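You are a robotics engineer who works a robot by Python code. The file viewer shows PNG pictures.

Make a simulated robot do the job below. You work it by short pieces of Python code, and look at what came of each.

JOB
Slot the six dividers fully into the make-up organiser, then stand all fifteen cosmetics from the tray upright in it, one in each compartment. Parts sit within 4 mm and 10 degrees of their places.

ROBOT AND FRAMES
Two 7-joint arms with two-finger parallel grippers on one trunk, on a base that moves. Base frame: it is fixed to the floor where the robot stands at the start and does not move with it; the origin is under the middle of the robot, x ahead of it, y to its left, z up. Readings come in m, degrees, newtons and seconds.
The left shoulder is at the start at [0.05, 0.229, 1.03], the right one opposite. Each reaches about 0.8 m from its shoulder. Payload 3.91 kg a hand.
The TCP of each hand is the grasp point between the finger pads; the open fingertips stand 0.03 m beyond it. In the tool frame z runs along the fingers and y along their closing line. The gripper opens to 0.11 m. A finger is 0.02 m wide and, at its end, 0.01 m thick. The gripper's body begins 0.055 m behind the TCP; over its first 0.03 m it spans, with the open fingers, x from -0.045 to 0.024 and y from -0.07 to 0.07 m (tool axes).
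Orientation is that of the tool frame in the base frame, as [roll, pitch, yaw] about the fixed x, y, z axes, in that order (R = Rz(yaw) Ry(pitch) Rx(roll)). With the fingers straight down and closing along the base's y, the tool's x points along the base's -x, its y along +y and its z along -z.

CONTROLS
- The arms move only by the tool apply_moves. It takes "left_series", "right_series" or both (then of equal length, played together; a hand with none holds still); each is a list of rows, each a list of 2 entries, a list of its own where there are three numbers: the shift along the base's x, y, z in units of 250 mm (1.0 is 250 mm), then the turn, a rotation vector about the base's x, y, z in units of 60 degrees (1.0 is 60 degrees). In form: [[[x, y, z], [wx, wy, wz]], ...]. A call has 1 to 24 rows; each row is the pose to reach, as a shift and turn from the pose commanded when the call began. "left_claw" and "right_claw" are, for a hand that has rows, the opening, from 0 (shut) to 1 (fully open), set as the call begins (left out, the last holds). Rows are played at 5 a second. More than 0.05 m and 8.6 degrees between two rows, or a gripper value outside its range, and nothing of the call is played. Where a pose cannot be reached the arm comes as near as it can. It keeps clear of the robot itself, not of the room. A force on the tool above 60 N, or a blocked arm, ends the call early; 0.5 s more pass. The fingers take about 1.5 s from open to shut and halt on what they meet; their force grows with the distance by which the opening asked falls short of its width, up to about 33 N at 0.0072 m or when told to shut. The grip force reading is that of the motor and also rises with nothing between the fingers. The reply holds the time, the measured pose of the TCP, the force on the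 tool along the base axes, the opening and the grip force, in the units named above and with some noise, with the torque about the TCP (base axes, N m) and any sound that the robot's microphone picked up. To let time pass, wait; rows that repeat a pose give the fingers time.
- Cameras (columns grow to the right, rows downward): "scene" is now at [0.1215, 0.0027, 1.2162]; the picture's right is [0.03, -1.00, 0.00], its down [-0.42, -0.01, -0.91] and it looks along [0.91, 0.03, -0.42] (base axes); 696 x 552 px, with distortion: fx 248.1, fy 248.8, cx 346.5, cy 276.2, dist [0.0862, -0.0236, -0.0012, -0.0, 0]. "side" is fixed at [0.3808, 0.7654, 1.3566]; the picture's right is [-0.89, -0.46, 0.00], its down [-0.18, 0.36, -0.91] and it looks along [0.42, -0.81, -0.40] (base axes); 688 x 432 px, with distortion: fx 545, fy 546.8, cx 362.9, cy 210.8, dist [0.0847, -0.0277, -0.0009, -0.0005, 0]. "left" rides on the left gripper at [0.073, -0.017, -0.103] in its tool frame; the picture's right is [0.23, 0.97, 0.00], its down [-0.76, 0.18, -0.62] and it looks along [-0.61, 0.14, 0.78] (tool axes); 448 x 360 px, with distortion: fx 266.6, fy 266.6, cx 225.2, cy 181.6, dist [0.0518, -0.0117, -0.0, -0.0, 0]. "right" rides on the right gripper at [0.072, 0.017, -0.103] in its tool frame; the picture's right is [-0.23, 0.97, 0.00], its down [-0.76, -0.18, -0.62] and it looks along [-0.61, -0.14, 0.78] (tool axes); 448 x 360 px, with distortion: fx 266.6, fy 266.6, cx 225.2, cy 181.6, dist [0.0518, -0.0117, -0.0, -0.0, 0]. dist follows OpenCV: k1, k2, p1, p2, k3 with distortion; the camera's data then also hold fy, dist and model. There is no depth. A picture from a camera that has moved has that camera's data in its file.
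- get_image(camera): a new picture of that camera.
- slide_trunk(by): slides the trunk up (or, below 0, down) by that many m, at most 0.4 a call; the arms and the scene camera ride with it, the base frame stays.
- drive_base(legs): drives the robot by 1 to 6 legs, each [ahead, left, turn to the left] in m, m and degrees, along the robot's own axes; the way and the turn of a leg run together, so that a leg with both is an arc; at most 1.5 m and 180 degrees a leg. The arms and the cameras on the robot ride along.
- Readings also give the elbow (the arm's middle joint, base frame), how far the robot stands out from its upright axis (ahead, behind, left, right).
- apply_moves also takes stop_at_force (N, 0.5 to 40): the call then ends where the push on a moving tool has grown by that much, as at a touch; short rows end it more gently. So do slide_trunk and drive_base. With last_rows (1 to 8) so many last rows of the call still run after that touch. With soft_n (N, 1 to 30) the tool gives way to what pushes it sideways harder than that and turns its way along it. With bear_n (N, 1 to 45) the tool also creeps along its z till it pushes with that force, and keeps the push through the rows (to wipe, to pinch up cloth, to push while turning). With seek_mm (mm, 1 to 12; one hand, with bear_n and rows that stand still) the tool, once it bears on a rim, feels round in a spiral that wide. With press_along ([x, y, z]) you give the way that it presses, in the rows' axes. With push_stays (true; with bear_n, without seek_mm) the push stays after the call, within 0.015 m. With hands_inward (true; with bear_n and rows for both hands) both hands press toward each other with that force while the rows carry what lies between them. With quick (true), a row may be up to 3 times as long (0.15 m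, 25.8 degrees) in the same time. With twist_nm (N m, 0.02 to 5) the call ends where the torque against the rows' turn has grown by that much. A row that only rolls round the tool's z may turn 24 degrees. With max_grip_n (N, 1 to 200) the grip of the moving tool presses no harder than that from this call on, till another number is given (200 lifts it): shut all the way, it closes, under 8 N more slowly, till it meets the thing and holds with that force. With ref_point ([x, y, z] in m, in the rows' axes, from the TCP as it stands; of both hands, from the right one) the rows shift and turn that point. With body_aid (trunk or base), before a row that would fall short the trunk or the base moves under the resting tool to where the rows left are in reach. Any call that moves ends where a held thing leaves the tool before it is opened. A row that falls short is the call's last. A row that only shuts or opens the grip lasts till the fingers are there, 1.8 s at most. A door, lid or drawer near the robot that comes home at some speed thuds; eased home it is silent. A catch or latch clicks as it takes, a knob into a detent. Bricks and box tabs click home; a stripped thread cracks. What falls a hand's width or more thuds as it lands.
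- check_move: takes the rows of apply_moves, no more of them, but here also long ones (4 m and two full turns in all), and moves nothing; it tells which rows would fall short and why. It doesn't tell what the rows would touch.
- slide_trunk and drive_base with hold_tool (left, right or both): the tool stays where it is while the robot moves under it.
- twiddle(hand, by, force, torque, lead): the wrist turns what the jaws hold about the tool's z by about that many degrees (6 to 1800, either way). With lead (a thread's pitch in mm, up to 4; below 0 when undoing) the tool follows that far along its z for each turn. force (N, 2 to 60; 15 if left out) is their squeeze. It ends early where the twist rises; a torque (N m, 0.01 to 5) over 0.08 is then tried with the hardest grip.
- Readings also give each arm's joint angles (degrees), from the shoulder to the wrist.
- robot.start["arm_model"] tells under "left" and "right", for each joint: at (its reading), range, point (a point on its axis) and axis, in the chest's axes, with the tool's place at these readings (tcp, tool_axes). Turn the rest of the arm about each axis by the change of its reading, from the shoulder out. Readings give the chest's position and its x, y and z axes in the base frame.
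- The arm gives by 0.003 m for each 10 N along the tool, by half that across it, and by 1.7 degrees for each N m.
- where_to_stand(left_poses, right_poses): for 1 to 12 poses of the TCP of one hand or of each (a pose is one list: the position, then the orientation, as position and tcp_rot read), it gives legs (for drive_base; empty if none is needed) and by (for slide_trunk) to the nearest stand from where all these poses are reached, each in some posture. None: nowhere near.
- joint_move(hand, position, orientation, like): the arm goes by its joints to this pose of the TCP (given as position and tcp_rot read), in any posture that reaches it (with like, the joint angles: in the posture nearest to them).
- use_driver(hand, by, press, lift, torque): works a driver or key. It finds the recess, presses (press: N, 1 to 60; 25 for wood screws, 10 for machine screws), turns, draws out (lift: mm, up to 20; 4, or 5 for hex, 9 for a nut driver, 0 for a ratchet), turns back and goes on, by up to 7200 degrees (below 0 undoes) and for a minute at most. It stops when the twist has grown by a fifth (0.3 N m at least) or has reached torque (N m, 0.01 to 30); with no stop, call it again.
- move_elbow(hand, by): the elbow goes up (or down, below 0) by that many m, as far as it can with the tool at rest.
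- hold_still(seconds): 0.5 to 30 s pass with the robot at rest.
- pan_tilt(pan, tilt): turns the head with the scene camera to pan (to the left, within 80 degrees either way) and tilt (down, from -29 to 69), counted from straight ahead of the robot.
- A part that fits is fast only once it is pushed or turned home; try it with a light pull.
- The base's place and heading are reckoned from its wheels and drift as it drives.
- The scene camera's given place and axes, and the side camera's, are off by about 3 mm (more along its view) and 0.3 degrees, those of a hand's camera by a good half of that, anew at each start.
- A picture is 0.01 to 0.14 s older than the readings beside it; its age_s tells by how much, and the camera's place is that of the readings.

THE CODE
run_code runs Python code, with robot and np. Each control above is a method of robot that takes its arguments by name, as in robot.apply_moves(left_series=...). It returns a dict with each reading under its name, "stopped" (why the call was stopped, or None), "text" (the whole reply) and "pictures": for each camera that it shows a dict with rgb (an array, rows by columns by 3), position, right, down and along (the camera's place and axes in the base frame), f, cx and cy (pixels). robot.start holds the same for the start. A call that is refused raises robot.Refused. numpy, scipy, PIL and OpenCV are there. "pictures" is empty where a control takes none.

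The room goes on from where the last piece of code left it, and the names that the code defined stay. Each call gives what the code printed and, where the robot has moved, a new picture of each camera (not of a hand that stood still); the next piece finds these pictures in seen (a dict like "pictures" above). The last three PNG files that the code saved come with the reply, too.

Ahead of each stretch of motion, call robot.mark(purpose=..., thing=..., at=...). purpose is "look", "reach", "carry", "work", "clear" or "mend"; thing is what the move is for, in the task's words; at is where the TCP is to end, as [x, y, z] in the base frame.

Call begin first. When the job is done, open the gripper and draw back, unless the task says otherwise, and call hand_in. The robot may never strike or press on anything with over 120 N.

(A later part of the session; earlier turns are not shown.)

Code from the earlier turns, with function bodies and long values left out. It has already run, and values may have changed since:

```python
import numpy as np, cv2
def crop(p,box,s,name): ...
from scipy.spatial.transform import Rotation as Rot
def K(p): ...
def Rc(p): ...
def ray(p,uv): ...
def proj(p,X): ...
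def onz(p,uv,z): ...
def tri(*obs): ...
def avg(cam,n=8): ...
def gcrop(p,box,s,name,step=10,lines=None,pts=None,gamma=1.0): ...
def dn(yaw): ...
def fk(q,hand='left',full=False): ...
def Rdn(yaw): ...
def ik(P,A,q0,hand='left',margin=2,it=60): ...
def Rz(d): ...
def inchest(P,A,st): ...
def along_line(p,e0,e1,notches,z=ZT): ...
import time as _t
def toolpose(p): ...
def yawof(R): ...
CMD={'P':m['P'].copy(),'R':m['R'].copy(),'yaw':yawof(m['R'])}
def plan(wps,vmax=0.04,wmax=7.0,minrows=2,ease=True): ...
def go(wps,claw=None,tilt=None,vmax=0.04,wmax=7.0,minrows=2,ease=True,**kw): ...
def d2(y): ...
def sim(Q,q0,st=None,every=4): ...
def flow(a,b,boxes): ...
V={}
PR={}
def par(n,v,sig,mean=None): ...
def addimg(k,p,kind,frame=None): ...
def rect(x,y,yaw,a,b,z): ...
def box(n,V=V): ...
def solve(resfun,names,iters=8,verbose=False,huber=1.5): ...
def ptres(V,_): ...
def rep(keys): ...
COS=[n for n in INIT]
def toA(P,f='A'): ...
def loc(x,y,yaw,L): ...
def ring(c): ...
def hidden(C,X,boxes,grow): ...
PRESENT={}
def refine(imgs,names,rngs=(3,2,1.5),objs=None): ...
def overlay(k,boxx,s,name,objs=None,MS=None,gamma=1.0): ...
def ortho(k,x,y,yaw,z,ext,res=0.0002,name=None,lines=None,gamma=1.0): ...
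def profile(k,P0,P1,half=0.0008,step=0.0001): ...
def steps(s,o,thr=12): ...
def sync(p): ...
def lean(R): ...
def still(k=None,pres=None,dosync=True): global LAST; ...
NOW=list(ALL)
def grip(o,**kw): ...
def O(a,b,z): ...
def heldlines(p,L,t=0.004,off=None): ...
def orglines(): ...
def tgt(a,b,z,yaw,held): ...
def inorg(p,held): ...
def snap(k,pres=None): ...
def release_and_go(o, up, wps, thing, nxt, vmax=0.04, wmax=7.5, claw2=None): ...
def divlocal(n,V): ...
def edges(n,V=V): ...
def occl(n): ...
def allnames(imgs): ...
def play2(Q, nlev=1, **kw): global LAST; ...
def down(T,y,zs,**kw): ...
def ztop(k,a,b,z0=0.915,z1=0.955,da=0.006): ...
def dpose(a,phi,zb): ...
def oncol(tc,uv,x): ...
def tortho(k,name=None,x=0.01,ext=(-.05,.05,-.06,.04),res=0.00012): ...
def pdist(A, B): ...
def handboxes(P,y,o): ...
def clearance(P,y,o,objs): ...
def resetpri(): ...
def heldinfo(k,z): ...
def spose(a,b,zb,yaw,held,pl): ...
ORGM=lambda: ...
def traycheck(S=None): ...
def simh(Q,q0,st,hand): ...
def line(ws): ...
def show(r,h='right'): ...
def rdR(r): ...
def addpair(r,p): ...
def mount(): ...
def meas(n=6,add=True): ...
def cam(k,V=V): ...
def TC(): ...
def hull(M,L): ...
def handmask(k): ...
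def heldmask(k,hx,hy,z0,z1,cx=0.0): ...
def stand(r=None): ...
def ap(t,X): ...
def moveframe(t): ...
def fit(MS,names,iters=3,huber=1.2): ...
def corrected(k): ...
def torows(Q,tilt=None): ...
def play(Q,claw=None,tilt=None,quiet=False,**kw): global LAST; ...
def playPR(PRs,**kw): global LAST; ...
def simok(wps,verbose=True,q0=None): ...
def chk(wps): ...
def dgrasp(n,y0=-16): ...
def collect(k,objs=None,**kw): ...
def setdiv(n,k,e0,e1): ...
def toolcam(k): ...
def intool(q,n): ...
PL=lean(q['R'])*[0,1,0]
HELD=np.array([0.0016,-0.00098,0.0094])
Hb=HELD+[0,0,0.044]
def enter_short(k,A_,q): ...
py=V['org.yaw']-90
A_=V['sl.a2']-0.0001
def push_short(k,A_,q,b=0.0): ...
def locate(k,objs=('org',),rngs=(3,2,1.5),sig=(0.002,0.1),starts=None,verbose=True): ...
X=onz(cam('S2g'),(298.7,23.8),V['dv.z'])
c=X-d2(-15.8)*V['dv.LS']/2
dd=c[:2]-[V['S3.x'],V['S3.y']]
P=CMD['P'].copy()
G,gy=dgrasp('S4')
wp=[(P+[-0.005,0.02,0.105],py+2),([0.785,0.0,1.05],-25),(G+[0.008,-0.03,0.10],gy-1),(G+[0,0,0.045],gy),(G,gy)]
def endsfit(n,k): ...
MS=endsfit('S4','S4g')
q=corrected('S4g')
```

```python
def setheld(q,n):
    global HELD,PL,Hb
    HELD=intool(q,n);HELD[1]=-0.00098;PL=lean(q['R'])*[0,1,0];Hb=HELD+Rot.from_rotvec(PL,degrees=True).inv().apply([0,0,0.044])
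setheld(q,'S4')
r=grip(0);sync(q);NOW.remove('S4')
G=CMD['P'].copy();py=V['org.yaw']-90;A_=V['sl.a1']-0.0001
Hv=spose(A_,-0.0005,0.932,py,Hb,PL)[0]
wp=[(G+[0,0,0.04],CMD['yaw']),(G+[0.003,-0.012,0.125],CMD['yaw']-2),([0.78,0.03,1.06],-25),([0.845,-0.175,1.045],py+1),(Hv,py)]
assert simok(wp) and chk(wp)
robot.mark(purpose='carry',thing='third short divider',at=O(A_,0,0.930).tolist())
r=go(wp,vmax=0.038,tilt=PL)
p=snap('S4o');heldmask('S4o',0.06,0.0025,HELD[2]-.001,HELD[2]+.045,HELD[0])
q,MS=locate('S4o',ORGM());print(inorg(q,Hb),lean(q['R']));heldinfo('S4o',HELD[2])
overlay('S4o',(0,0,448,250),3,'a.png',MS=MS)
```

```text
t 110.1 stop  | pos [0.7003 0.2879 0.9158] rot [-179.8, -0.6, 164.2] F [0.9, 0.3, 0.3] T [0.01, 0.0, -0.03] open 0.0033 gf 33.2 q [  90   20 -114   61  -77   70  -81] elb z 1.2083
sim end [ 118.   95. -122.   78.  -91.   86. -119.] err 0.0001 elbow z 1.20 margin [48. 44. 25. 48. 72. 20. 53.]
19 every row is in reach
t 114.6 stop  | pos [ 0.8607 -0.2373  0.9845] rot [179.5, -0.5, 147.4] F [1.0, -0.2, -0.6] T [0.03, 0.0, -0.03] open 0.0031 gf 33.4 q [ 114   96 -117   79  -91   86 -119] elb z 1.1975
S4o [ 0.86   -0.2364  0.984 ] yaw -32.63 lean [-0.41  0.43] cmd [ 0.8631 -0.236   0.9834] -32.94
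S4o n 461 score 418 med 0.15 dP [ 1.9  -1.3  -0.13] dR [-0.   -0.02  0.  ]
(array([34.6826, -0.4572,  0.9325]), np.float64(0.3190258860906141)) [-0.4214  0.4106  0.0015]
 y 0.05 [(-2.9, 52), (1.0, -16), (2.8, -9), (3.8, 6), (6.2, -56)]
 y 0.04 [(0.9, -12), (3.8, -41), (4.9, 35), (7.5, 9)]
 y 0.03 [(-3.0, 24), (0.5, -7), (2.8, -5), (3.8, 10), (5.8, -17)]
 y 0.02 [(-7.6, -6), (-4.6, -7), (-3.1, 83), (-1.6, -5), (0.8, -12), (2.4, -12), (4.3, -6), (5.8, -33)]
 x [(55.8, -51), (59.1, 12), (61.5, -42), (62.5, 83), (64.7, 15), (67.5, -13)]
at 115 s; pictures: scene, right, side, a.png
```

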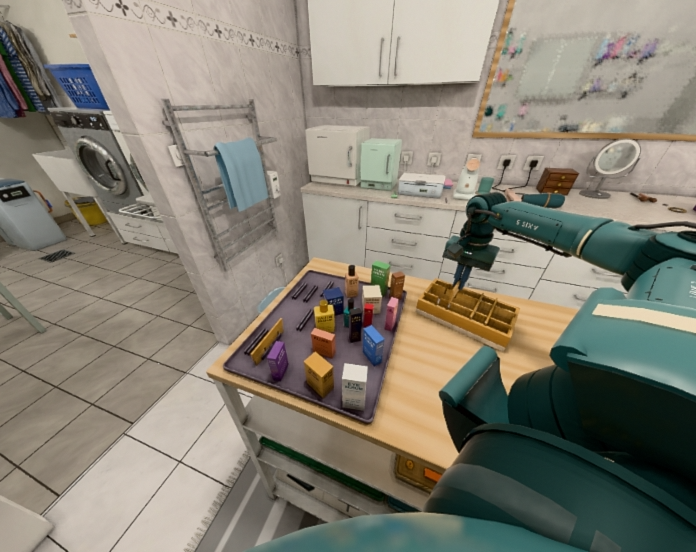

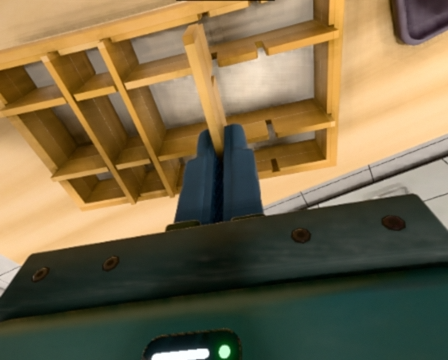

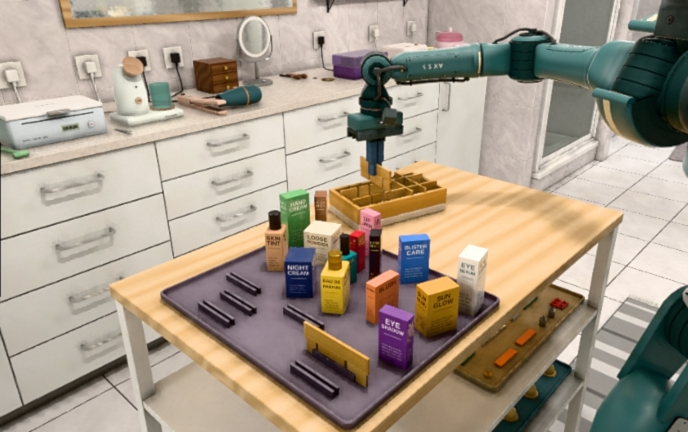

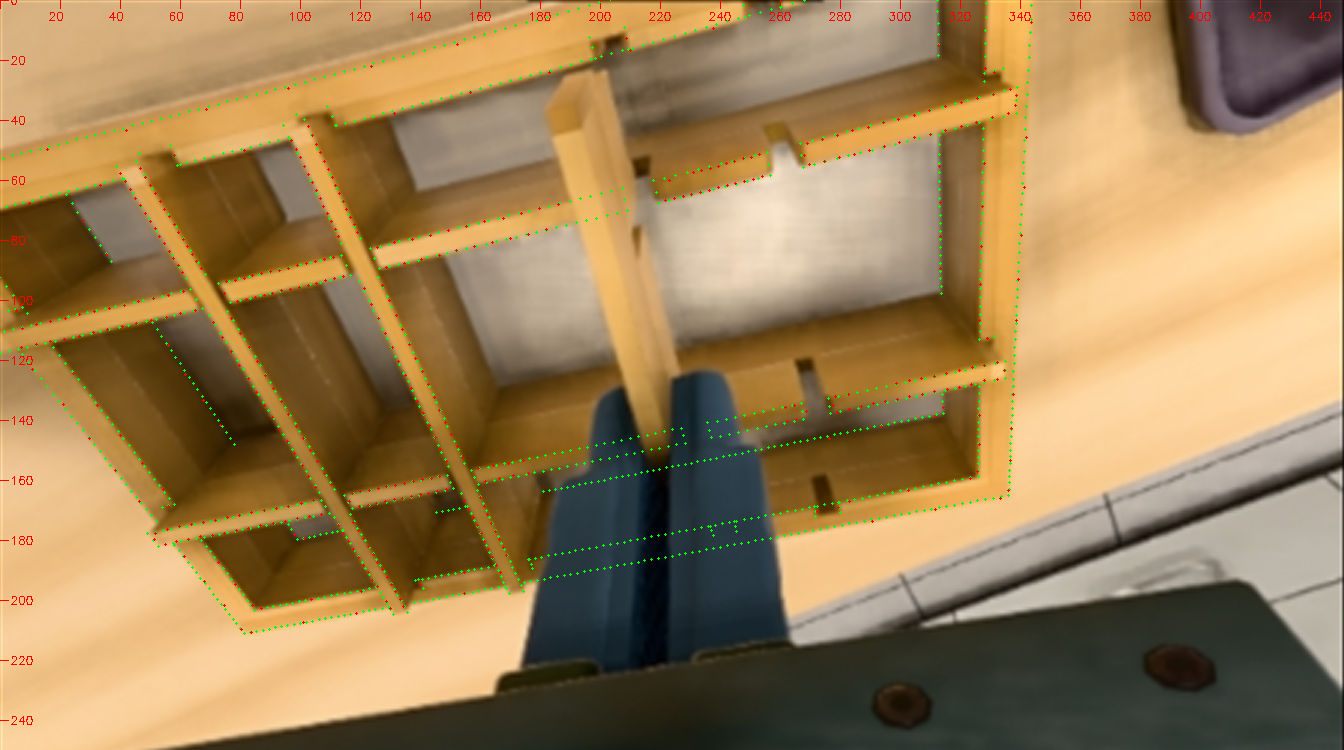

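```python
def blend(q,g):
    P=CMD['P']+g*(q['P']-CMD['P']);P[2]=q['P'][2];R=Rot.from_rotvec(g*Rot.from_matrix(q['R']@CMD['R'].T).as_rotvec()).as_matrix()@CMD['R'];sync(dict(P=P,R=R))
def enter_short(k,A_,q,b):
    blend(q,0.6)
    r=playPR([spose(A_,b,z,py,Hb,PL) for z in(0.9285,0.925,0.920,0.914,0.909,0.9035)],stop_at_force=6)
    p=snap(k);heldmask(k,0.06,0.0025,HELD[2]-.001,HELD[2]+.045,HELD[0])
    q,MS=locate(k,ORGM());print(inorg(q,Hb),lean(q['R']));return r,q
def push_short(k,A_,q,b=0.0):
    sync(q);z0=inorg(q,Hb)[0][2]
    r=playPR([spose(A_,b,z,py,Hb,PL) for z in np.arange(z0-0.002,0.872,-0.0035)],stop_at_force=8)
    p=snap(k);heldmask(k,0.06,0.0025,HELD[2]-.001,HELD[2]+.045,HELD[0])
    q,MS=locate(k,ORGM());print(inorg(q,Hb),lean(q['R']));return r,q
r,q=enter_short('S4p',A_,q,-0.0005)
e=inorg(q,Hb)[0]
if not r['stopped'] and abs(e[0]-A_*1000)<1.2 and abs(e[1]+.5)<1.2:
    r,q=push_short('S4s',A_,q,-0.0005);heldinfo('S4s',HELD[2])
gcrop(avg('side'),(320,150,460,235),9,'b.png')
```

```text
t 116.3 stop  | pos [ 0.863  -0.2352  0.9555] rot [179.8, -0.8, 147.0] F [0.1, -0.2, 0.8] T [0.01, 0.01, 0.01] open 0.0031 gf 33.0 q [ 110   94 -120   77  -88   80 -119] elb z 1.1993
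S4p [ 0.8636 -0.2354  0.9544] yaw -33.06 lean [-0.01  0.7 ] cmd [ 0.8631 -0.236   0.9549] -32.94
S4p n 446 score 417 med 0.11 dP [ 0.75 -0.1  -0.43] dR [ 0.05 -0.11  0.08]
(array([37.5371, -1.1352,  0.9026]), np.float64(-0.033676743866053016)) [-0.1063  0.6311  0.0006]
t 118.9 stop stopped in row 9 (right hand): the force on the tool changed | pos [ 0.863  -0.2349  0.9302] rot [-179.8, -0.5, 147.0] F [-0.5, -0.6, 3.2] T [0.0, 0.03, 0.01] open 0.0031 gf 32.3 q [ 106   92 -122   76  -86   75 -120] elb z 1.1994
S4s [ 0.8626 -0.2355  0.9302] yaw -32.88 lean [0.35 0.38] cmd [ 0.8631 -0.236   0.9302] -32.94
S4s n 365 score 335 med 0.11 dP [ 1.01 -0.59 -1.52] dR [ 0.07 -0.14  0.04]
(array([36.3596, -1.1263,  0.8773]), np.float64(0.09581876912115206)) [ 0.2151  0.2984 -0.0006]
 y 0.05 [(-3.0, 47), (1.1, -30), (2.8, -23), (5.0, -25), (7.4, -5)]
 y 0.04 [(-5.3, -8), (-3.0, 98), (1.1, -97), (2.5, -11)]
 y 0.03 [(-5.0, -19), (-3.1, 32), (1.0, -61), (2.3, 16), (3.8, 6), (5.5, -22), (7.3, 5)]
 y 0.02 [(-7.5, -8), (-5.5, -18), (-3.1, 81), (0.6, -12), (2.5, -16), (4.4, -14), (5.7, -19)]
 x [(55.8, -52), (59.0, -39), (60.7, 73), (62.3, 6), (63.3, 7), (66.2, -6), (67.3, 46)]
at 119 s; pictures: scene, right, side, b.png
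```

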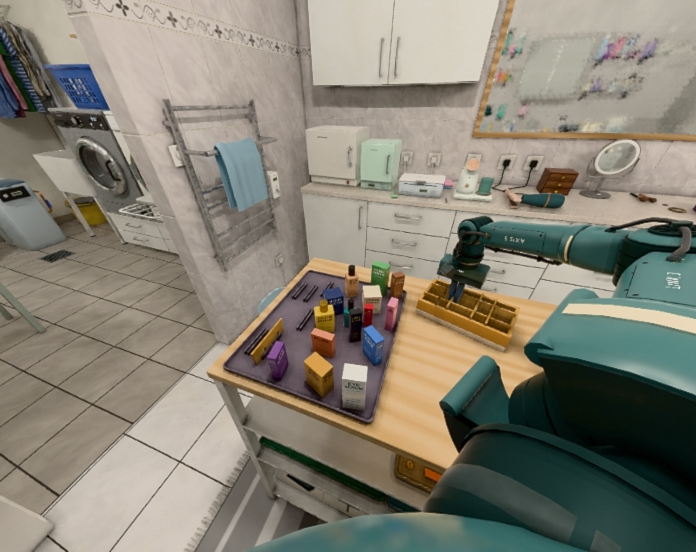

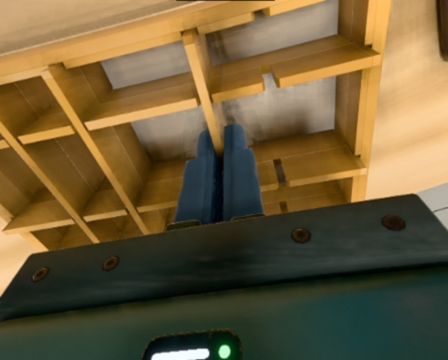

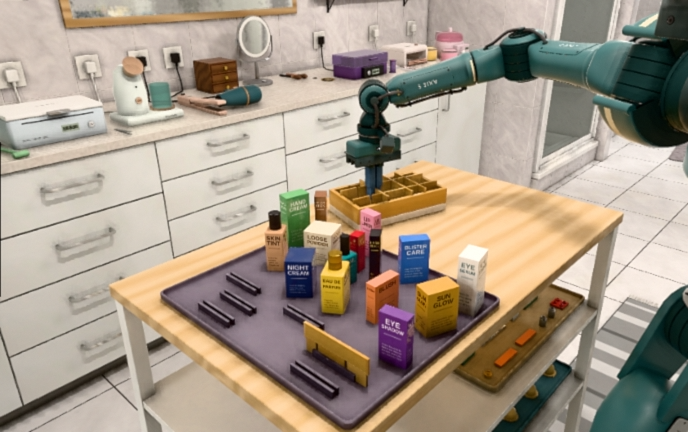

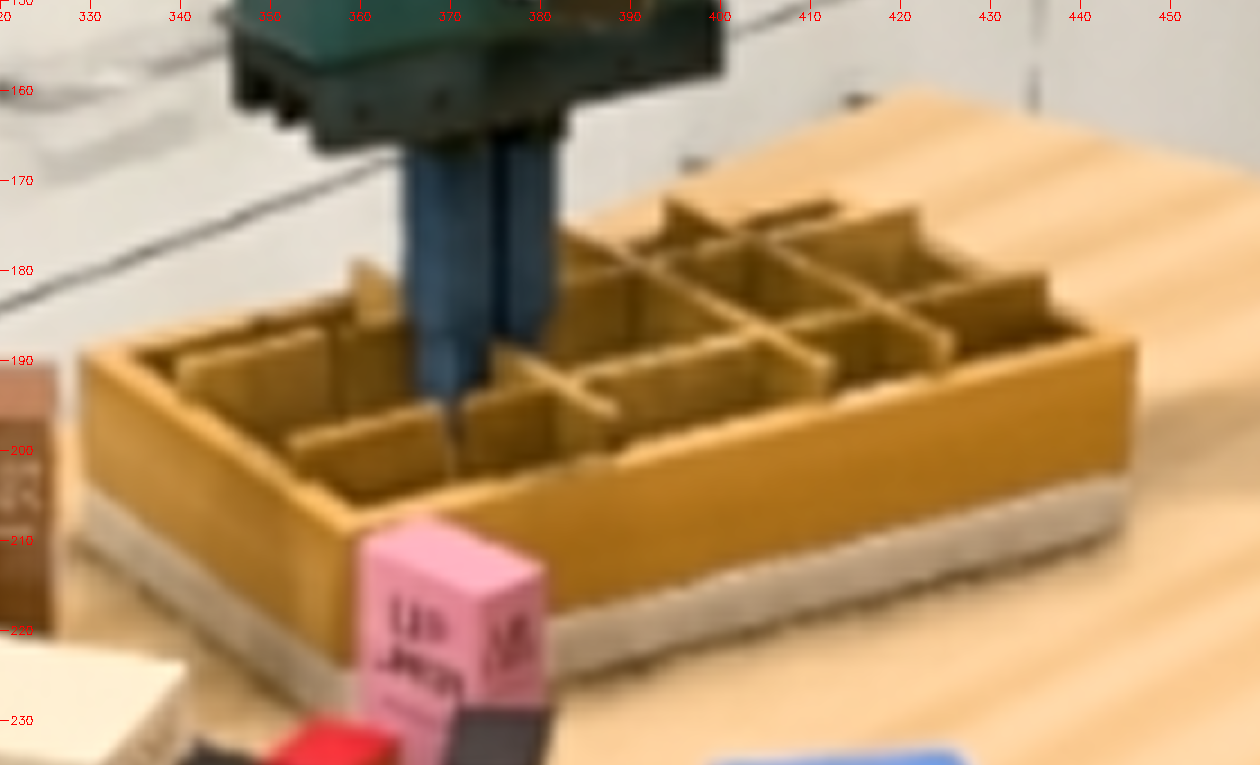

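```python
par('S4@.c',0.0364,.0006);NOW.append('S4@')
MS=endsfit('S3','S4g');print(V['S3.x'],V['S3.y'],V['S3.yaw'])
sync(q);P=CMD['P'].copy();G,gy=dgrasp('S3')
wp=[(P+[-0.005,0.02,0.105],py+2),([0.785,0.01,1.05],-25),(G+[0.008,-0.025,0.10],gy-1),(G+[0,0,0.045],gy),(G,gy)]
assert simok([(P+[0,0,0.04],py)]+wp)
r=release_and_go(0.018,0.04,wp,'third short divider','fourth short divider',vmax=0.038,claw2=0.024)
p=snap('S3g')
MS=endsfit('S3','S3g');q=corrected('S3g')
print('divider in tool',intool(q,'S3'),yawof(q['R'])-V['S3.yaw']+180,lean(q['R']));heldinfo('S3g',intool(q,'S3')[2])
overlay('S3g',(0,0,330,250),3.9,'a.png',MS=MS)
```

```text
0.6914402007138698 0.24723565655962274 164.1089471174877
sim end [  91.   29. -112.   75.  -83.   70.  -75.] err 0.0001 elbow z 1.20 margin [55. 52. 27. 48. 72. 20. 53.]
t 124.3 stop  | pos [0.6891 0.2486 0.9164] rot [179.5, -0.3, 163.7] F [0.9, 0.3, 0.0] T [0.0, 0.01, 0.01] open 0.0242 gf 0.1 q [  90   29 -110   75  -85   70  -74] elb z 1.2042
S3g [0.689  0.2495 0.9167] yaw -16.11 lean [-0.2   0.19] cmd [0.6914 0.2472 0.916 ] -15.89
divider in tool [-0.0015 -0.0008  0.0087] -0.411322646436048 [-0.1967  0.1923  0.0003]
 y 0.05 [(-3.1, 105), (1.0, -49), (2.8, -9), (5.7, -86)]
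 y 0.04 [(-3.1, 135), (1.0, -42), (2.9, -11), (5.2, -71), (6.4, 10), (7.6, 8)]
 y 0.03 [(-4.4, -5), (-3.1, 127), (1.0, -27), (3.9, -71), (5.4, -17), (6.5, 11)]
 y 0.02 [(-3.0, 107), (1.0, -24), (3.9, -45), (5.4, -42)]
 x [(55.1, -10), (58.4, -74), (61.1, 6), (62.2, 9), (63.8, 4), (66.6, 5)]
at 124 s; pictures: scene, right, side, a.png
```

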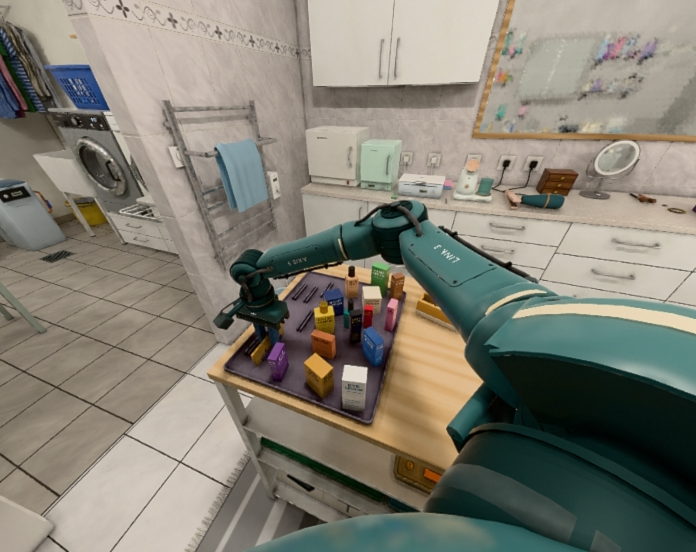

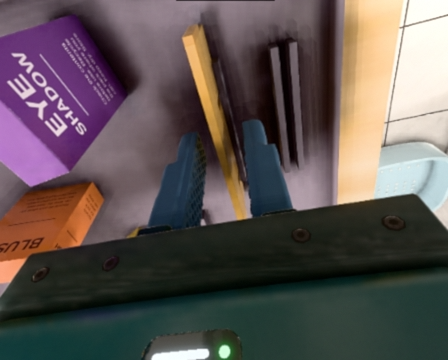

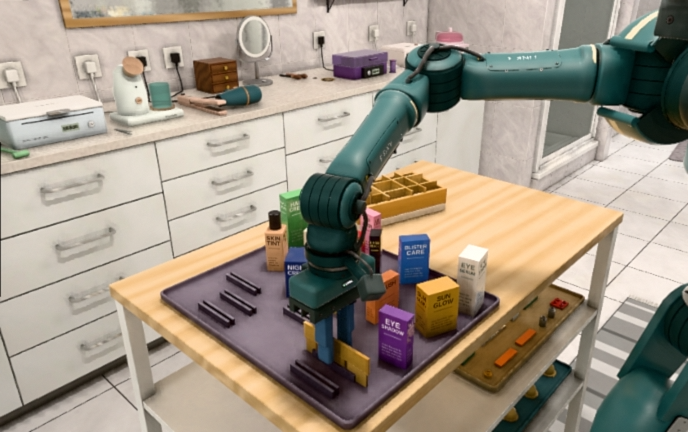

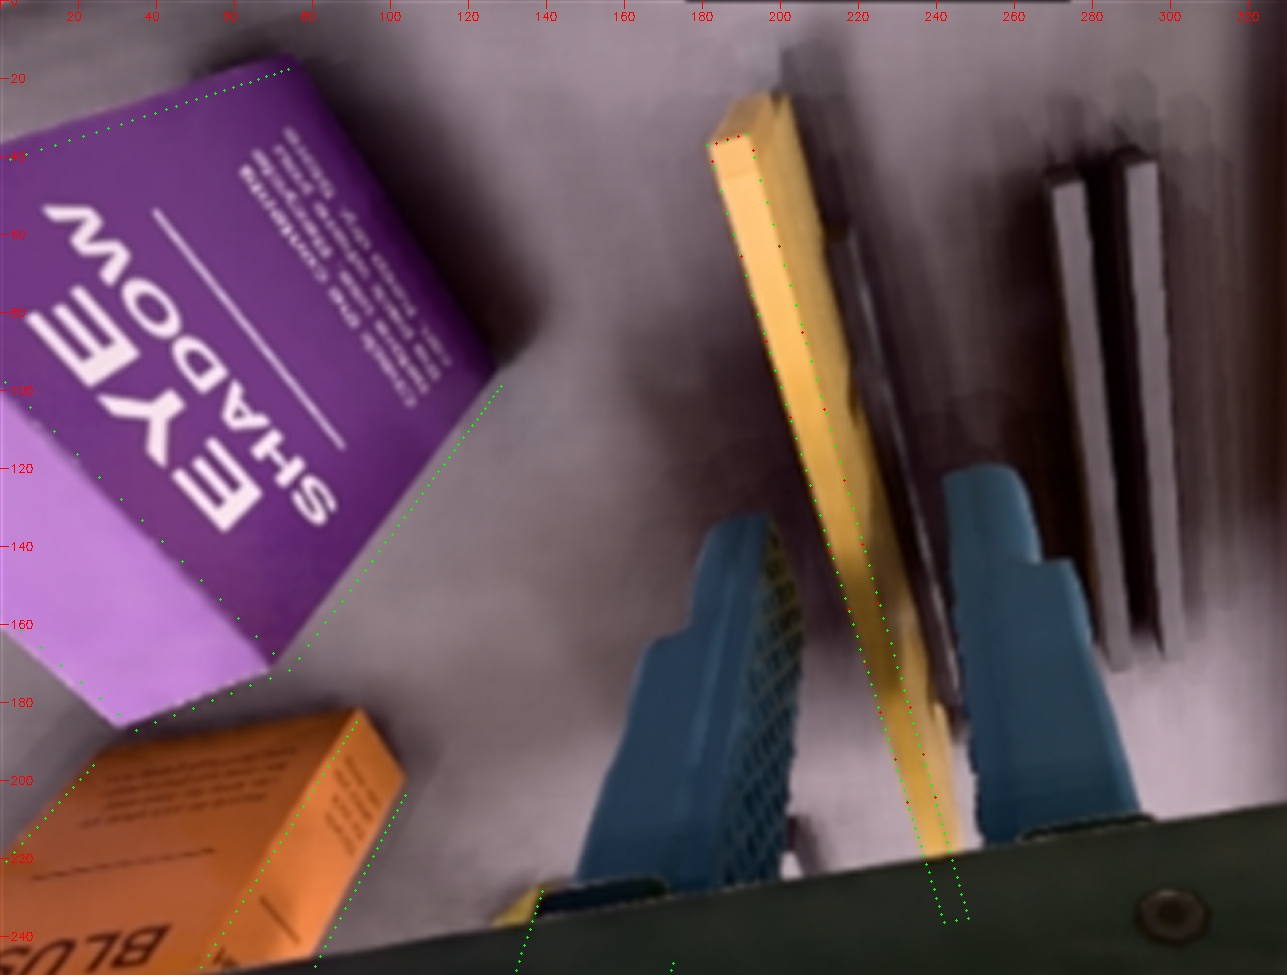

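```python
setheld(q,'S3')
r=grip(0);NOW.remove('S3')
G=CMD['P'].copy();py=V['org.yaw']-270;A_=V['sl.a0']-0.0001
Hv=spose(A_,0.0003,0.932,py,Hb,PL)[0]
wp=[(G+[0,0,0.04],CMD['yaw']),(G+[0.003,-0.012,0.125],CMD['yaw']-12),([0.77,0.04,1.065],-112),([0.86,-0.16,1.045],py+20),(Hv,py)]
assert simok(wp)
Q=plan(wp,vmax=0.038,wmax=8.2);h=len(Q)//2;print(len(Q))
robot.mark(purpose='carry',thing='fourth short divider',at=O(A_,0,0.931).tolist())
r=play(Q[:h],tilt=PL)
p=snap('tray1');heldmask('tray1',0.06,0.0025,HELD[2]-.001,HELD[2]+.045,HELD[0])
r=play(Q[h:],tilt=PL)
p=snap('S3o');heldmask('S3o',0.06,0.0025,HELD[2]-.001,HELD[2]+.045,HELD[0])
q,MS=locate('S3o',ORGM());print(inorg(q,Hb),lean(q['R']));heldinfo('S3o',HELD[2])
overlay('S3o',(0,0,448,250),3,'a.png',MS=MS);overlay('tray1',(0,0,448,250),3,'b.png')
```

```text
t 125.1 stop  | pos [0.6893 0.2485 0.9162] rot [179.5, -0.3, 163.7] F [-0.2, -1.0, -0.1] T [0.0, -0.02, 0.03] open 0.0032 gf 32.6 q [  90   29 -110   75  -85   70  -74] elb z 1.2042
sim end [ 114.   89. -121.   74.  -87.   83.   62.] err 0.0001 elbow z 1.21 margin [51. 52. 26. 47. 75. 22. 98.]
28
t 128.4 stop  | pos [0.7659 0.0525 1.066 ] rot [179.7, 0.0, 72.8] F [-0.3, -0.7, 0.0] T [0.0, 0.01, 0.02] open 0.0031 gf 32.7 q [ 115   64 -113   97  -80   88    2] elb z 1.2628
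tray1 [0.7653 0.0531 1.0667] yaw -107.23 lean [-0.14  0.09] cmd [0.765  0.052  1.0649] -107.08
t 131.5 stop  | pos [ 0.8791 -0.2153  0.9867] rot [179.5, -0.3, -32.9] F [-0.4, -0.3, 0.6] T [-0.01, 0.01, 0.01] open 0.0031 gf 32.9 q [ 110   90 -116   75  -89   84   62] elb z 1.207
S3o [ 0.8801 -0.2146  0.9856] yaw 147.04 lean [-0.12  0.3 ] cmd [ 0.8793 -0.2144  0.9847] -212.94
S3o n 302 score 272 med 0.15 dP [ 3.12 -1.04  0.2 ] dR [0.11 0.1  0.  ]
(array([66.2841, -3.6208,  0.9331]), np.float64(-0.011069658997030274)) [-0.085   0.1463  0.0001]
 y 0.05 [(-3.1, 48), (1.2, 12), (3.6, 12), (5.8, -61), (7.5, -6)]
 y 0.04 [(-3.2, 51), (1.1, 13), (3.6, 10), (5.7, -60)]
 y 0.03 [(-3.2, -50), (1.0, 26), (3.7, -52), (4.8, 45), (5.9, -14)]
 y 0.02 [(-7.5, -6), (-5.5, -10), (-3.0, -35), (0.9, 31), (2.2, -5), (3.9, -19), (5.6, 53), (7.2, -20)]
 x [(55.3, -13), (58.4, -5), (61.8, -19), (62.7, 4), (65.5, 22), (66.7, 12), (67.5, -84)]
at 131 s; pictures: scene, right, side, a.png, b.png
```

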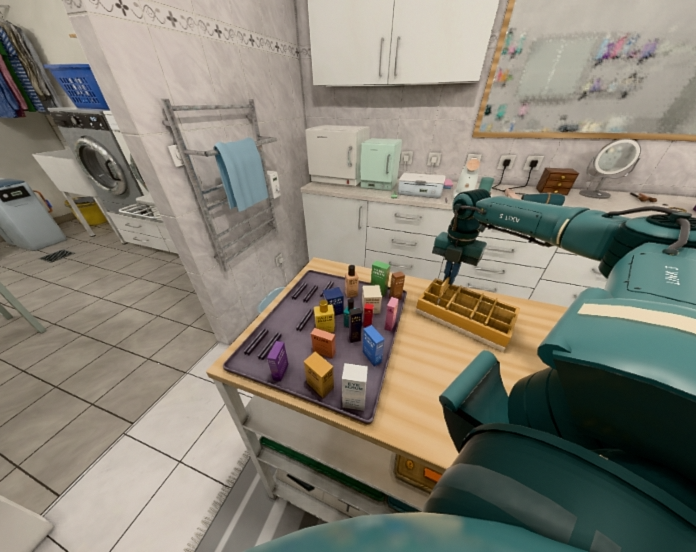

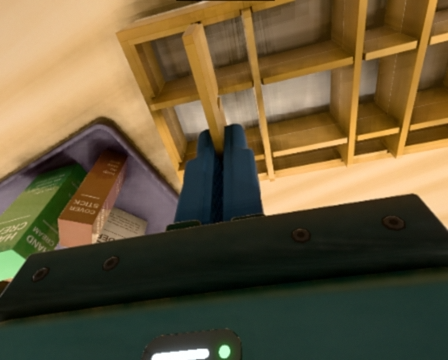

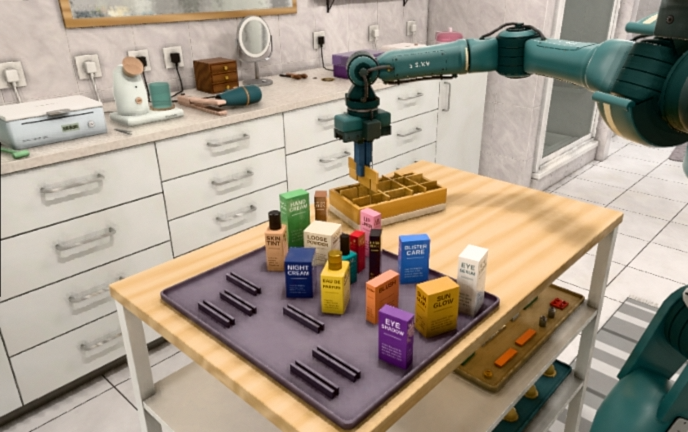

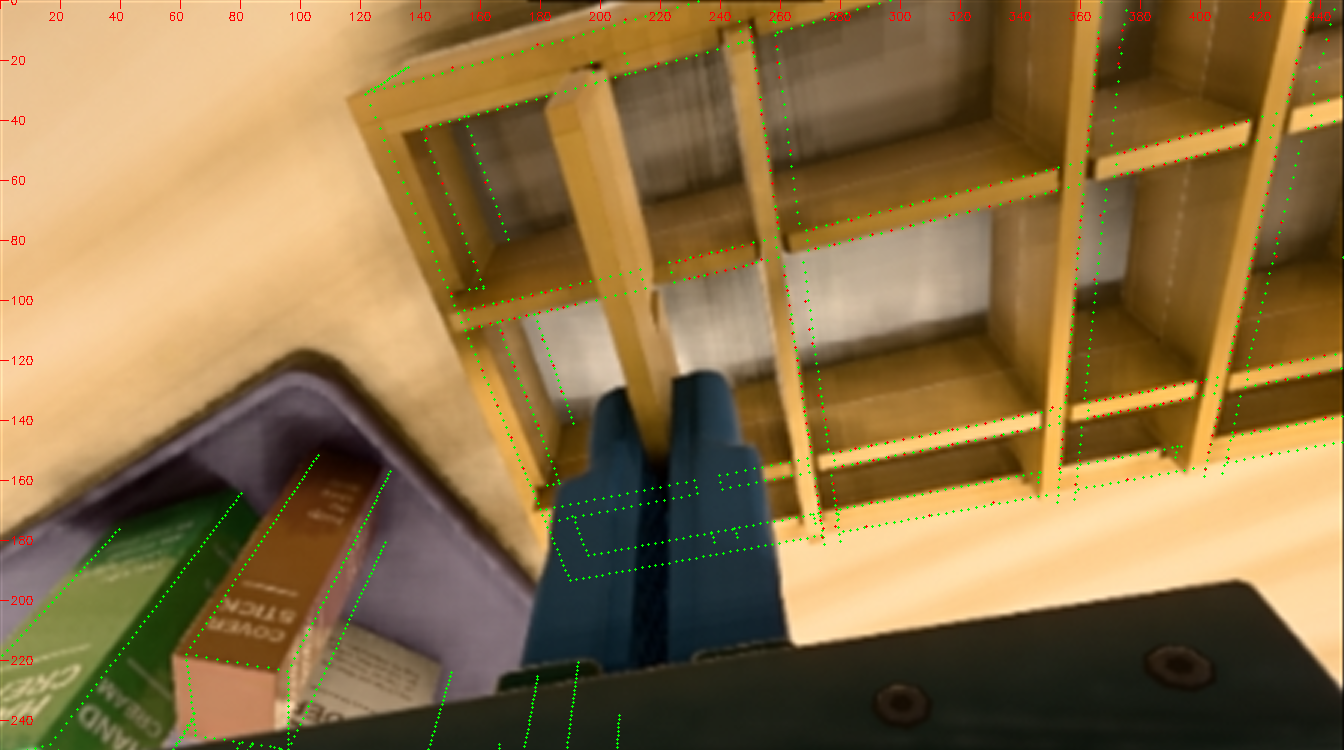

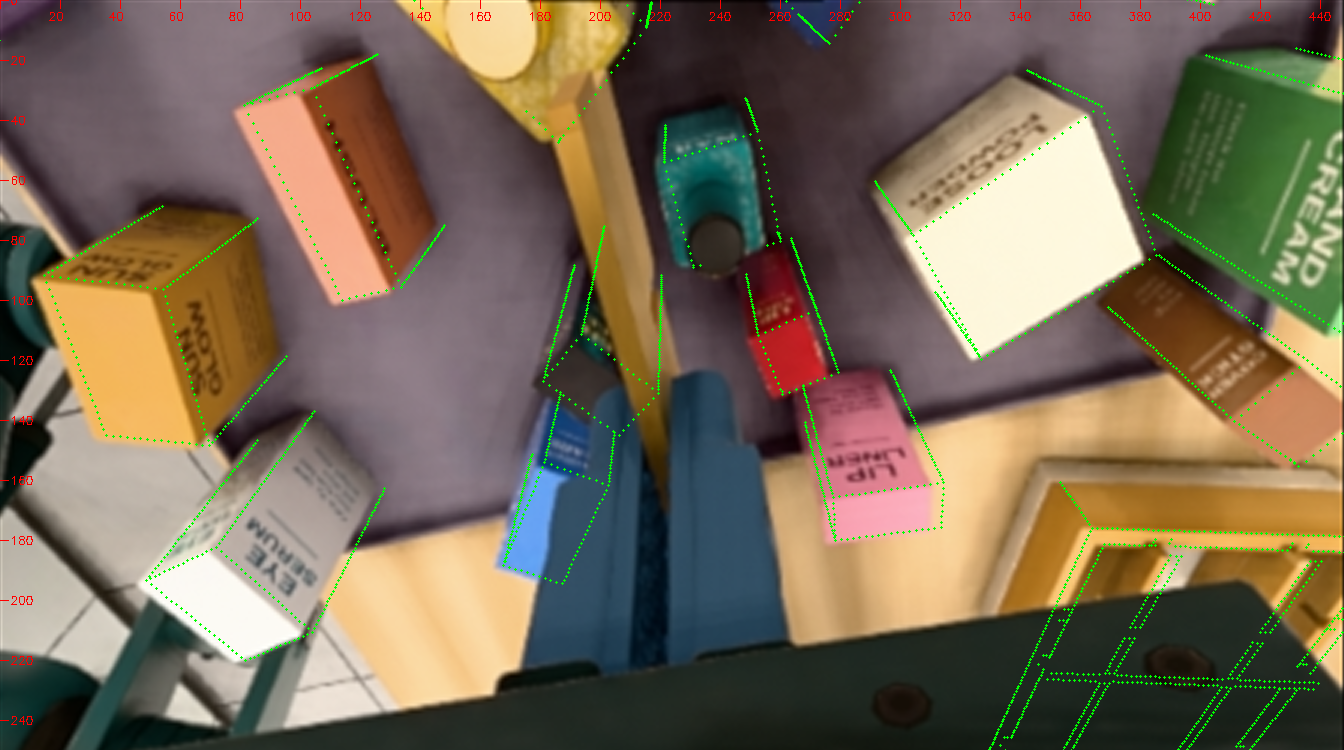

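```python
GRID=[(x,y) for x in(-.004,-.002,0,.002,.004) for y in(-.003,0,.003)]
q,MS=locate('S3o',ORGM()+['brown','hand'],starts=GRID,sig=(0.004,0.1));print(inorg(q,Hb))
q1,MS=locate('tray1',COS,starts=GRID[3:12],sig=(0.004,0.1))
q1,MS=locate('S3g',['shadow','blush'],starts=GRID[3:12],sig=(0.004,0.1))
for n in('S3.x','S3.y'): PR[n]=(V[n],.004)
endsfit('S3','S3g')
IMGS=['S0','C0','org0','tray0','L1h','L1g','L1o','L1s','L2g','L2o','S1g','S1o','R0','C1','S2h','S2g','S2o','S2p','S4o','S4p','S3g','tray1','S3o']
for i in(0,1): PR['heR%d'%i]=(0,0.0025)
resetpri();t0=_t.time();sd,MS=refine(IMGS,allnames(IMGS),rngs=(2,1.5));print(_t.time()-t0)
rep(['heR','B','S3o_','tray1_','S4o_','S4p_','S2o_','S2p_','S3g_','org.','S1@','S2@','S4@','L1@','L2@','dv','sl'])
q=corrected('S3g');print(intool(q,'S3'));heldinfo('S3o',intool(q,'S3')[2]);heldinfo('S3g',intool(q,'S3')[2])
for n in COS: print(n,np.round(box(n),4),np.round([sd[n+'.'+k] for k in('yaw','a','b','z')],4))
overlay('S3o',(0,0,448,250),3,'a.png',MS=MS);overlay('tray1',(0,0,448,250),3,'b.png',MS=MS)
```

```text
S3o n 455 score 399 med 0.16 dP [ 0.83 -4.67  0.21] dR [0.23 0.13 0.01]
(array([62.0705, -3.6009,  0.9331]), np.float64(-0.0077701521767892245))
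tray1 n 484 score 373 med 0.23 dP [ 3.36 -0.82 -0.63] dR [-0.03 -0.06  0.02]
S3g n 74 score 59 med 0.29 dP [ 1.42  0.04 -0.91] dR [ 0.04 -0.12 -0.08]
n 6557 median px 0.14051461703447204
5.528952598571777
heR ['0.0010', '-0.0010', '-0.0060', '-0.0012', '0.0017', '-0.0007']
B ['0.0000', '-0.0003', '-0.0265']
S3o_ ['0.0003', '0.0000', '-0.0000', '-0.0010', '0.0008', '0.0001']
tray1_ ['0.0001', '-0.0007', '0.0001', '0.0002', '0.0003', '-0.0001']
S4o_ ['0.0002', '0.0009', '0.0007', '-0.0000', '-0.0007', '-0.0001']
S4p_ ['0.0002', '-0.0005', '0.0000', '0.0004', '0.0005', '-0.0004']
S2o_ ['-0.0005', '-0.0007', '-0.0008', '0.0002', '0.0002', '-0.0008']
S2p_ ['-0.0000', '0.0008', '0.0005', '0.0003', '-0.0001', '0.0001']
S3g_ ['0.0002', '0.0000', '0.0006', '-0.0008', '0.0006', '0.0009']
org. ['0.8424', '-0.2655', '57.0698', '0.2273', '0.1299', '0.9126', '0.0080', '0.8780', '0.0066']
S1@ ['-0.0580']
S2@ ['-0.0234']
S4@ ['0.0367']
L1@ ['-0.0210', '-0.0002']
L2@ ['0.0340', '-0.0001']
dv ['0.9087', '0.0041', '0.2165', '0.1199', '0.0067', '0.9228']
sl ['0.0655', '0.0365', '-0.0234', '-0.0575', '0.0208', '-0.0342']
[-0.0002  0.0007  0.0076]
 y 0.05 [(-7.4, 9), (-5.4, 6), (-1.7, 54), (2.6, 12), (5.0, 13), (7.2, -65)]
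 y 0.04 [(-1.7, 48), (2.4, 14), (5.0, 10), (7.1, -62)]
 y 0.03 [(-6.8, 7), (-1.7, -61), (2.4, 28), (5.0, -47), (6.1, 44), (7.2, -8)]
 y 0.02 [(-6.6, -14), (-3.9, -13), (-2.2, 19), (-0.9, -5), (2.3, 24), (3.6, -7), (5.3, -36), (7.0, 31)]
 x [(56.6, -14), (57.5, 5), (59.6, -4), (61.6, 20), (63.2, -14), (64.0, 8), (66.8, 18)]
 y 0.05 [(-1.7, 111), (2.4, -47), (4.2, -8), (7.0, -79)]
 y 0.04 [(-2.9, -5), (-1.7, 139), (2.5, -42), (4.3, -11), (6.6, -68), (7.7, 5)]
 y 0.03 [(-2.9, -6), (-1.6, 123), (2.4, -24), (5.2, -63), (6.8, -32)]
 y 0.02 [(-7.1, -9), (-1.6, 105), (2.4, -22), (5.2, -43), (6.9, -39)]
 x [(56.4, -11), (57.2, 4), (59.7, -71), (63.6, 11)]
hand [   0.9314   -0.0286 -117.6243    0.0487    0.0278    0.9716] [0.2428 0.0002 0.0002 0.0008]
brown [  0.9046  -0.0798 -63.578    0.0311   0.0229   0.9575] [0.3407 0.0003 0.0001 0.0008]
pink [  0.7846  -0.0555 159.2481   0.0361   0.019    0.9519] [0.4603 0.0002 0.0002 0.0008]
powder [   0.856    -0.0031 -173.3469    0.0548    0.0497    0.928 ] [0.1661 0.0001 0.0001 0.0008]
tint [  0.9138   0.0583 -71.4306   0.0333   0.0318   0.9386] [0.5346 0.0003 0.0004 0.0008]
night [  0.8336   0.1073 -66.5981   0.0484   0.044    0.932 ] [0.2247 0.0001 0.0002 0.0008]
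red [  0.7815   0.0053 174.2851   0.0191   0.0228   0.9361] [0.4949 0.0002 0.0002 0.0008]
black [  0.7303   0.0385 -70.8846   0.0277   0.0185   0.964 ] [0.3389 0.0002 0.0001 0.0008]
blister [   0.6792   -0.0058 -144.1111    0.049     0.0228    0.946 ] [0.2769 0.0002 0.0002 0.0008]
serum [  0.5687   0.0314 -93.2788   0.0442   0.0324   0.9617] [0.3083 0.0002 0.0002 0.0008]
sun [   0.5981    0.1072 -126.8897    0.0538    0.0321    0.9377] [0.2428 0.0002 0.0002 0.0008]
blush [   0.6833    0.1124 -107.9725    0.0536    0.0192    0.9299] [0.1606 0.0002 0.0001 0.0008]
shadow [  0.6226   0.2026 173.5796   0.0436   0.0189   0.9422] [0.3578 0.0002 0.0002 0.0008]
parfum [  0.7604   0.1215 -73.9312   0.0489   0.0358   0.932 ] [0.1733 0.0003 0.0001 0.0008]
nail [  0.7807   0.0529 165.9592   0.0283   0.0316   0.9188] [0.498  0.0002 0.0002 0.0008]
at 131 s; pictures: a.png, b.png
```

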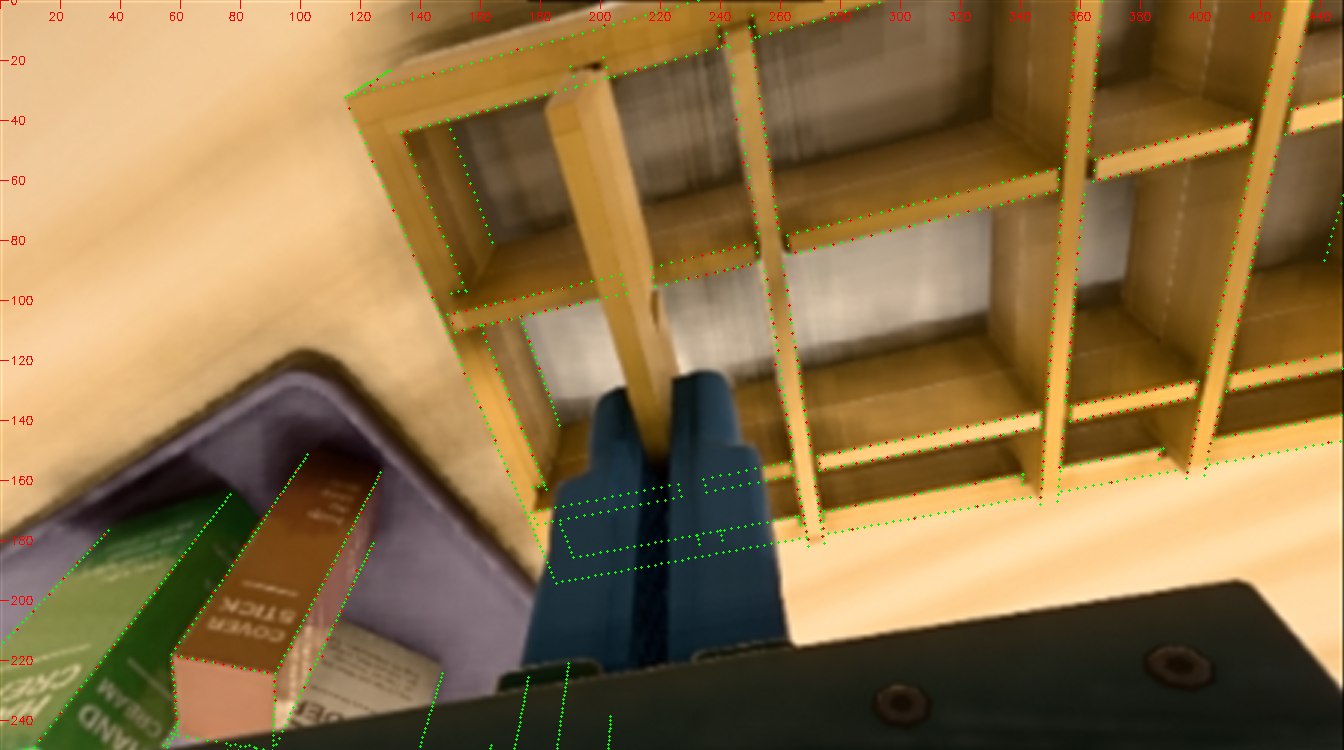

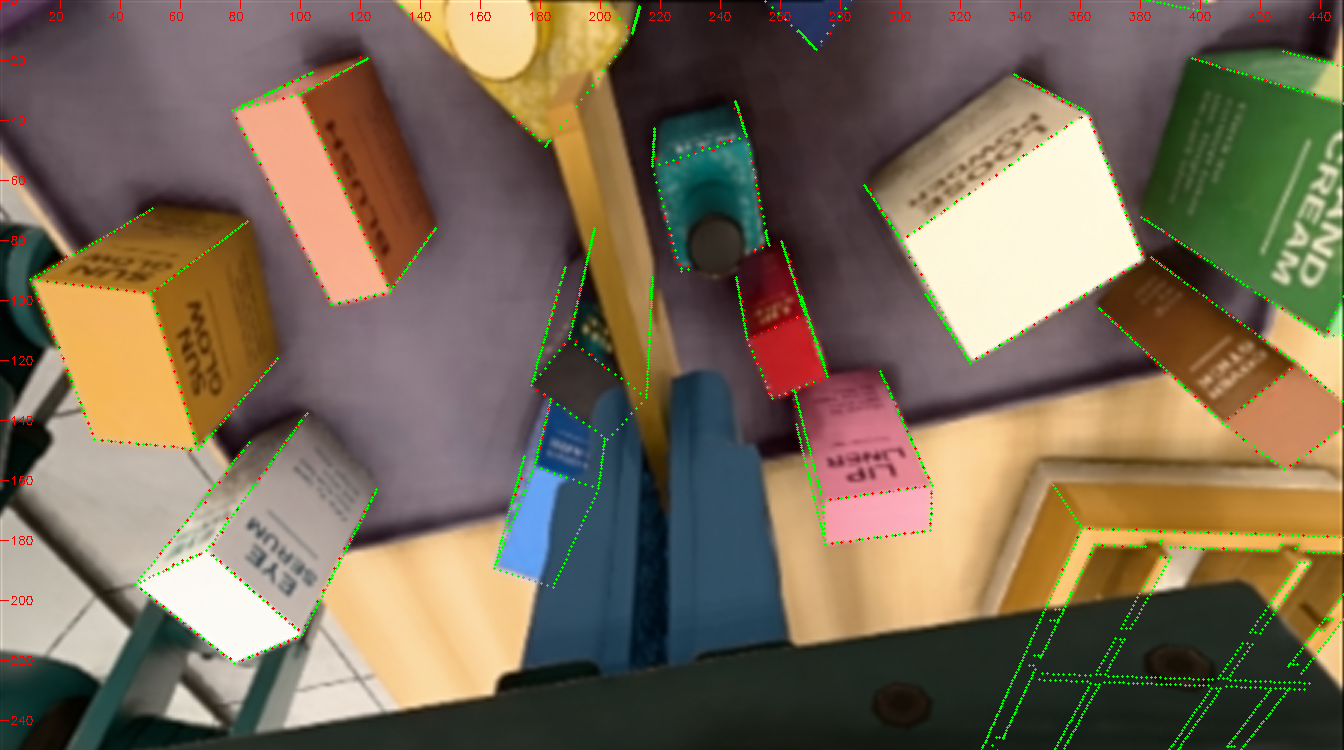

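```python
YH=0.00037
def setheld(q,n):
    global HELD,PL,Hb
    HELD=intool(q,n);HELD[1]=YH;PL=lean(q['R'])*[0,1,0];Hb=HELD+Rot.from_rotvec(PL,degrees=True).inv().apply([0,0,0.044])
setheld(corrected('S3g'),'S3');print(HELD,PL)
for k in('S2t','S4s'):
    q_,_=locate(k,[n for n in PRESENT[k] if n=='org' or n.endswith('@')],verbose=False);tc=toolcam(k);zz=0.0085 if k=='S2t' else 0.0065
    s,o=profile(tc,[0.05,YH,zz],[0.068,YH,zz]);st_=steps(s,o,10);xe=[a+.05 for a,b in st_ if b<0 and a+.05>0.058][0]
    print(k,'seated top centre b',inorg(q_,np.array([xe-V['dv.LS']/2,YH,zz]))[0])
q=corrected('S3o');py=V['org.yaw']-270;A_=V['sl.a0'];print(inorg(q,Hb),lean(q['R']),'cmd',inorg(CMD,Hb))
sync(q);CMD['P']=CMD['P']+Rz(V['org.yaw'])@[0.0012,-0.0004,0]
r=playPR([spose(A_,0.0,z,py,Hb,PL) for z in(0.9285,0.925,0.920,0.914,0.909,0.9035)],stop_at_force=6)
p=snap('S3p');heldmask('S3p',0.06,0.0025,HELD[2]-.001,HELD[2]+.045,HELD[0])
q,MS=locate('S3p',ORGM());print(inorg(q,Hb),lean(q['R']))
```

```text
[-0.0002  0.0004  0.0076] [-0.      0.1318  0.    ]
S2t seated top centre b [-23.6156  -0.734    0.9223]
S4s seated top centre b [36.6542 -0.4747  0.9222]
(array([62.4086, -3.6962,  0.9341]), np.float64(-0.004626477763821413)) [-0.1482  0.2319  0.0003] cmd (array([62.6205, -3.0647,  0.9332]), np.float64(-0.013473266062646871))
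t 133.2 stop  | pos [ 0.8763 -0.2105  0.9527] rot [180.0, 0.1, -33.1] F [-0.6, 0.2, 0.0] T [-0.02, 0.01, -0.04] open 0.0031 gf 32.6 q [ 106   89 -118   75  -86   78   63] elb z 1.205
S3p [ 0.8767 -0.2086  0.9545] yaw 146.66 lean [ 0.2  -0.04] cmd [ 0.8784 -0.2103  0.9551] -212.93
S3p n 346 score 317 med 0.14 dP [ 0.36 -1.16 -1.8 ] dR [0.   0.13 0.05]
(array([65.3424,  1.6623,  0.9011]), np.float64(-0.3614548559432649)) [ 0.1265 -0.1521  0.0002]
at 133 s; pictures: scene, right, side
```

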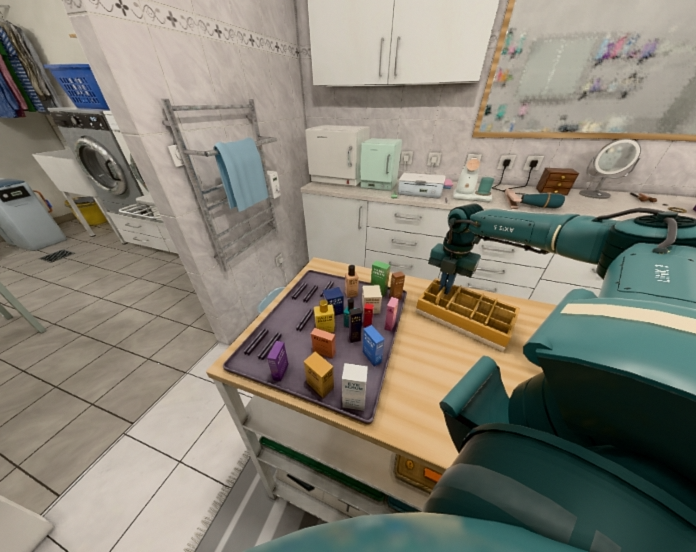

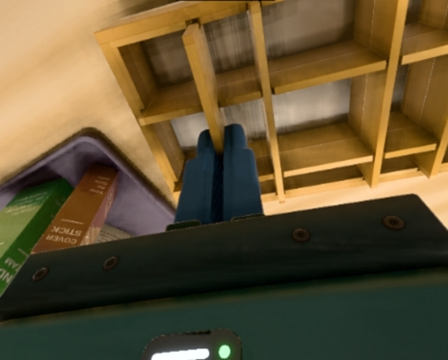

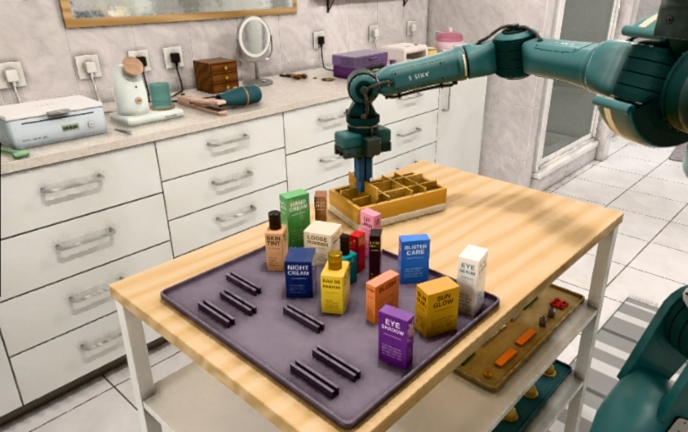

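```python
sync(q)
r=playPR([spose(A_,-0.0001,z,py,Hb,PL) for z in [0.9012,0.9002]+list(np.arange(0.898,0.872,-0.0035))],stop_at_force=8)
p=snap('S3s');heldmask('S3s',0.06,0.0025,HELD[2]-.001,HELD[2]+.045,HELD[0])
q,MS=locate('S3s',ORGM());print(inorg(q,Hb),lean(q['R']));heldinfo('S3s',HELD[2])
gcrop(avg('side'),(320,150,460,235),9,'b.png')
```

```text
t 135.1 stop stopped in row 7 (right hand): the force on the tool changed | pos [ 0.8789 -0.21    0.9489] rot [179.7, -0.9, -32.9] F [-2.6, 2.7, 1.4] T [0.03, 0.0, 0.02] open 0.0031 gf 32.8 q [ 105   88 -119   74  -87   77   63] elb z 1.2046
S3s [ 0.8772 -0.2089  0.9486] yaw 147.09 lean [-0.13  0.62] cmd [ 0.8785 -0.2103  0.9489] -212.93
S3s n 333 score 305 med 0.13 dP [ 0.72 -0.42 -1.04] dR [-0.05 -0.05  0.03]
(array([65.8935,  0.4292,  0.896 ]), np.float64(0.04594929989050911)) [-0.1489  0.6812  0.0009]
 y 0.05 [(-1.8, 50), (1.9, -6), (2.8, 5), (4.2, -5), (7.1, -33)]
 y 0.04 [(-1.8, 59), (1.9, -8), (4.3, -9), (7.0, -19)]
 y 0.03 [(-6.2, -5), (-4.1, -6), (-1.8, 59), (2.1, -10), (5.1, -41), (6.5, 9)]
 y 0.02 [(-7.1, -40), (-3.7, -12), (-2.0, 36), (3.5, -10), (5.3, -24), (7.1, -10)]
 x [(56.2, -16), (57.1, 5), (59.2, -8), (60.8, -14), (63.8, 18), (65.8, 5), (67.4, 25)]
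at 135 s; pictures: scene, right, side, b.png
```

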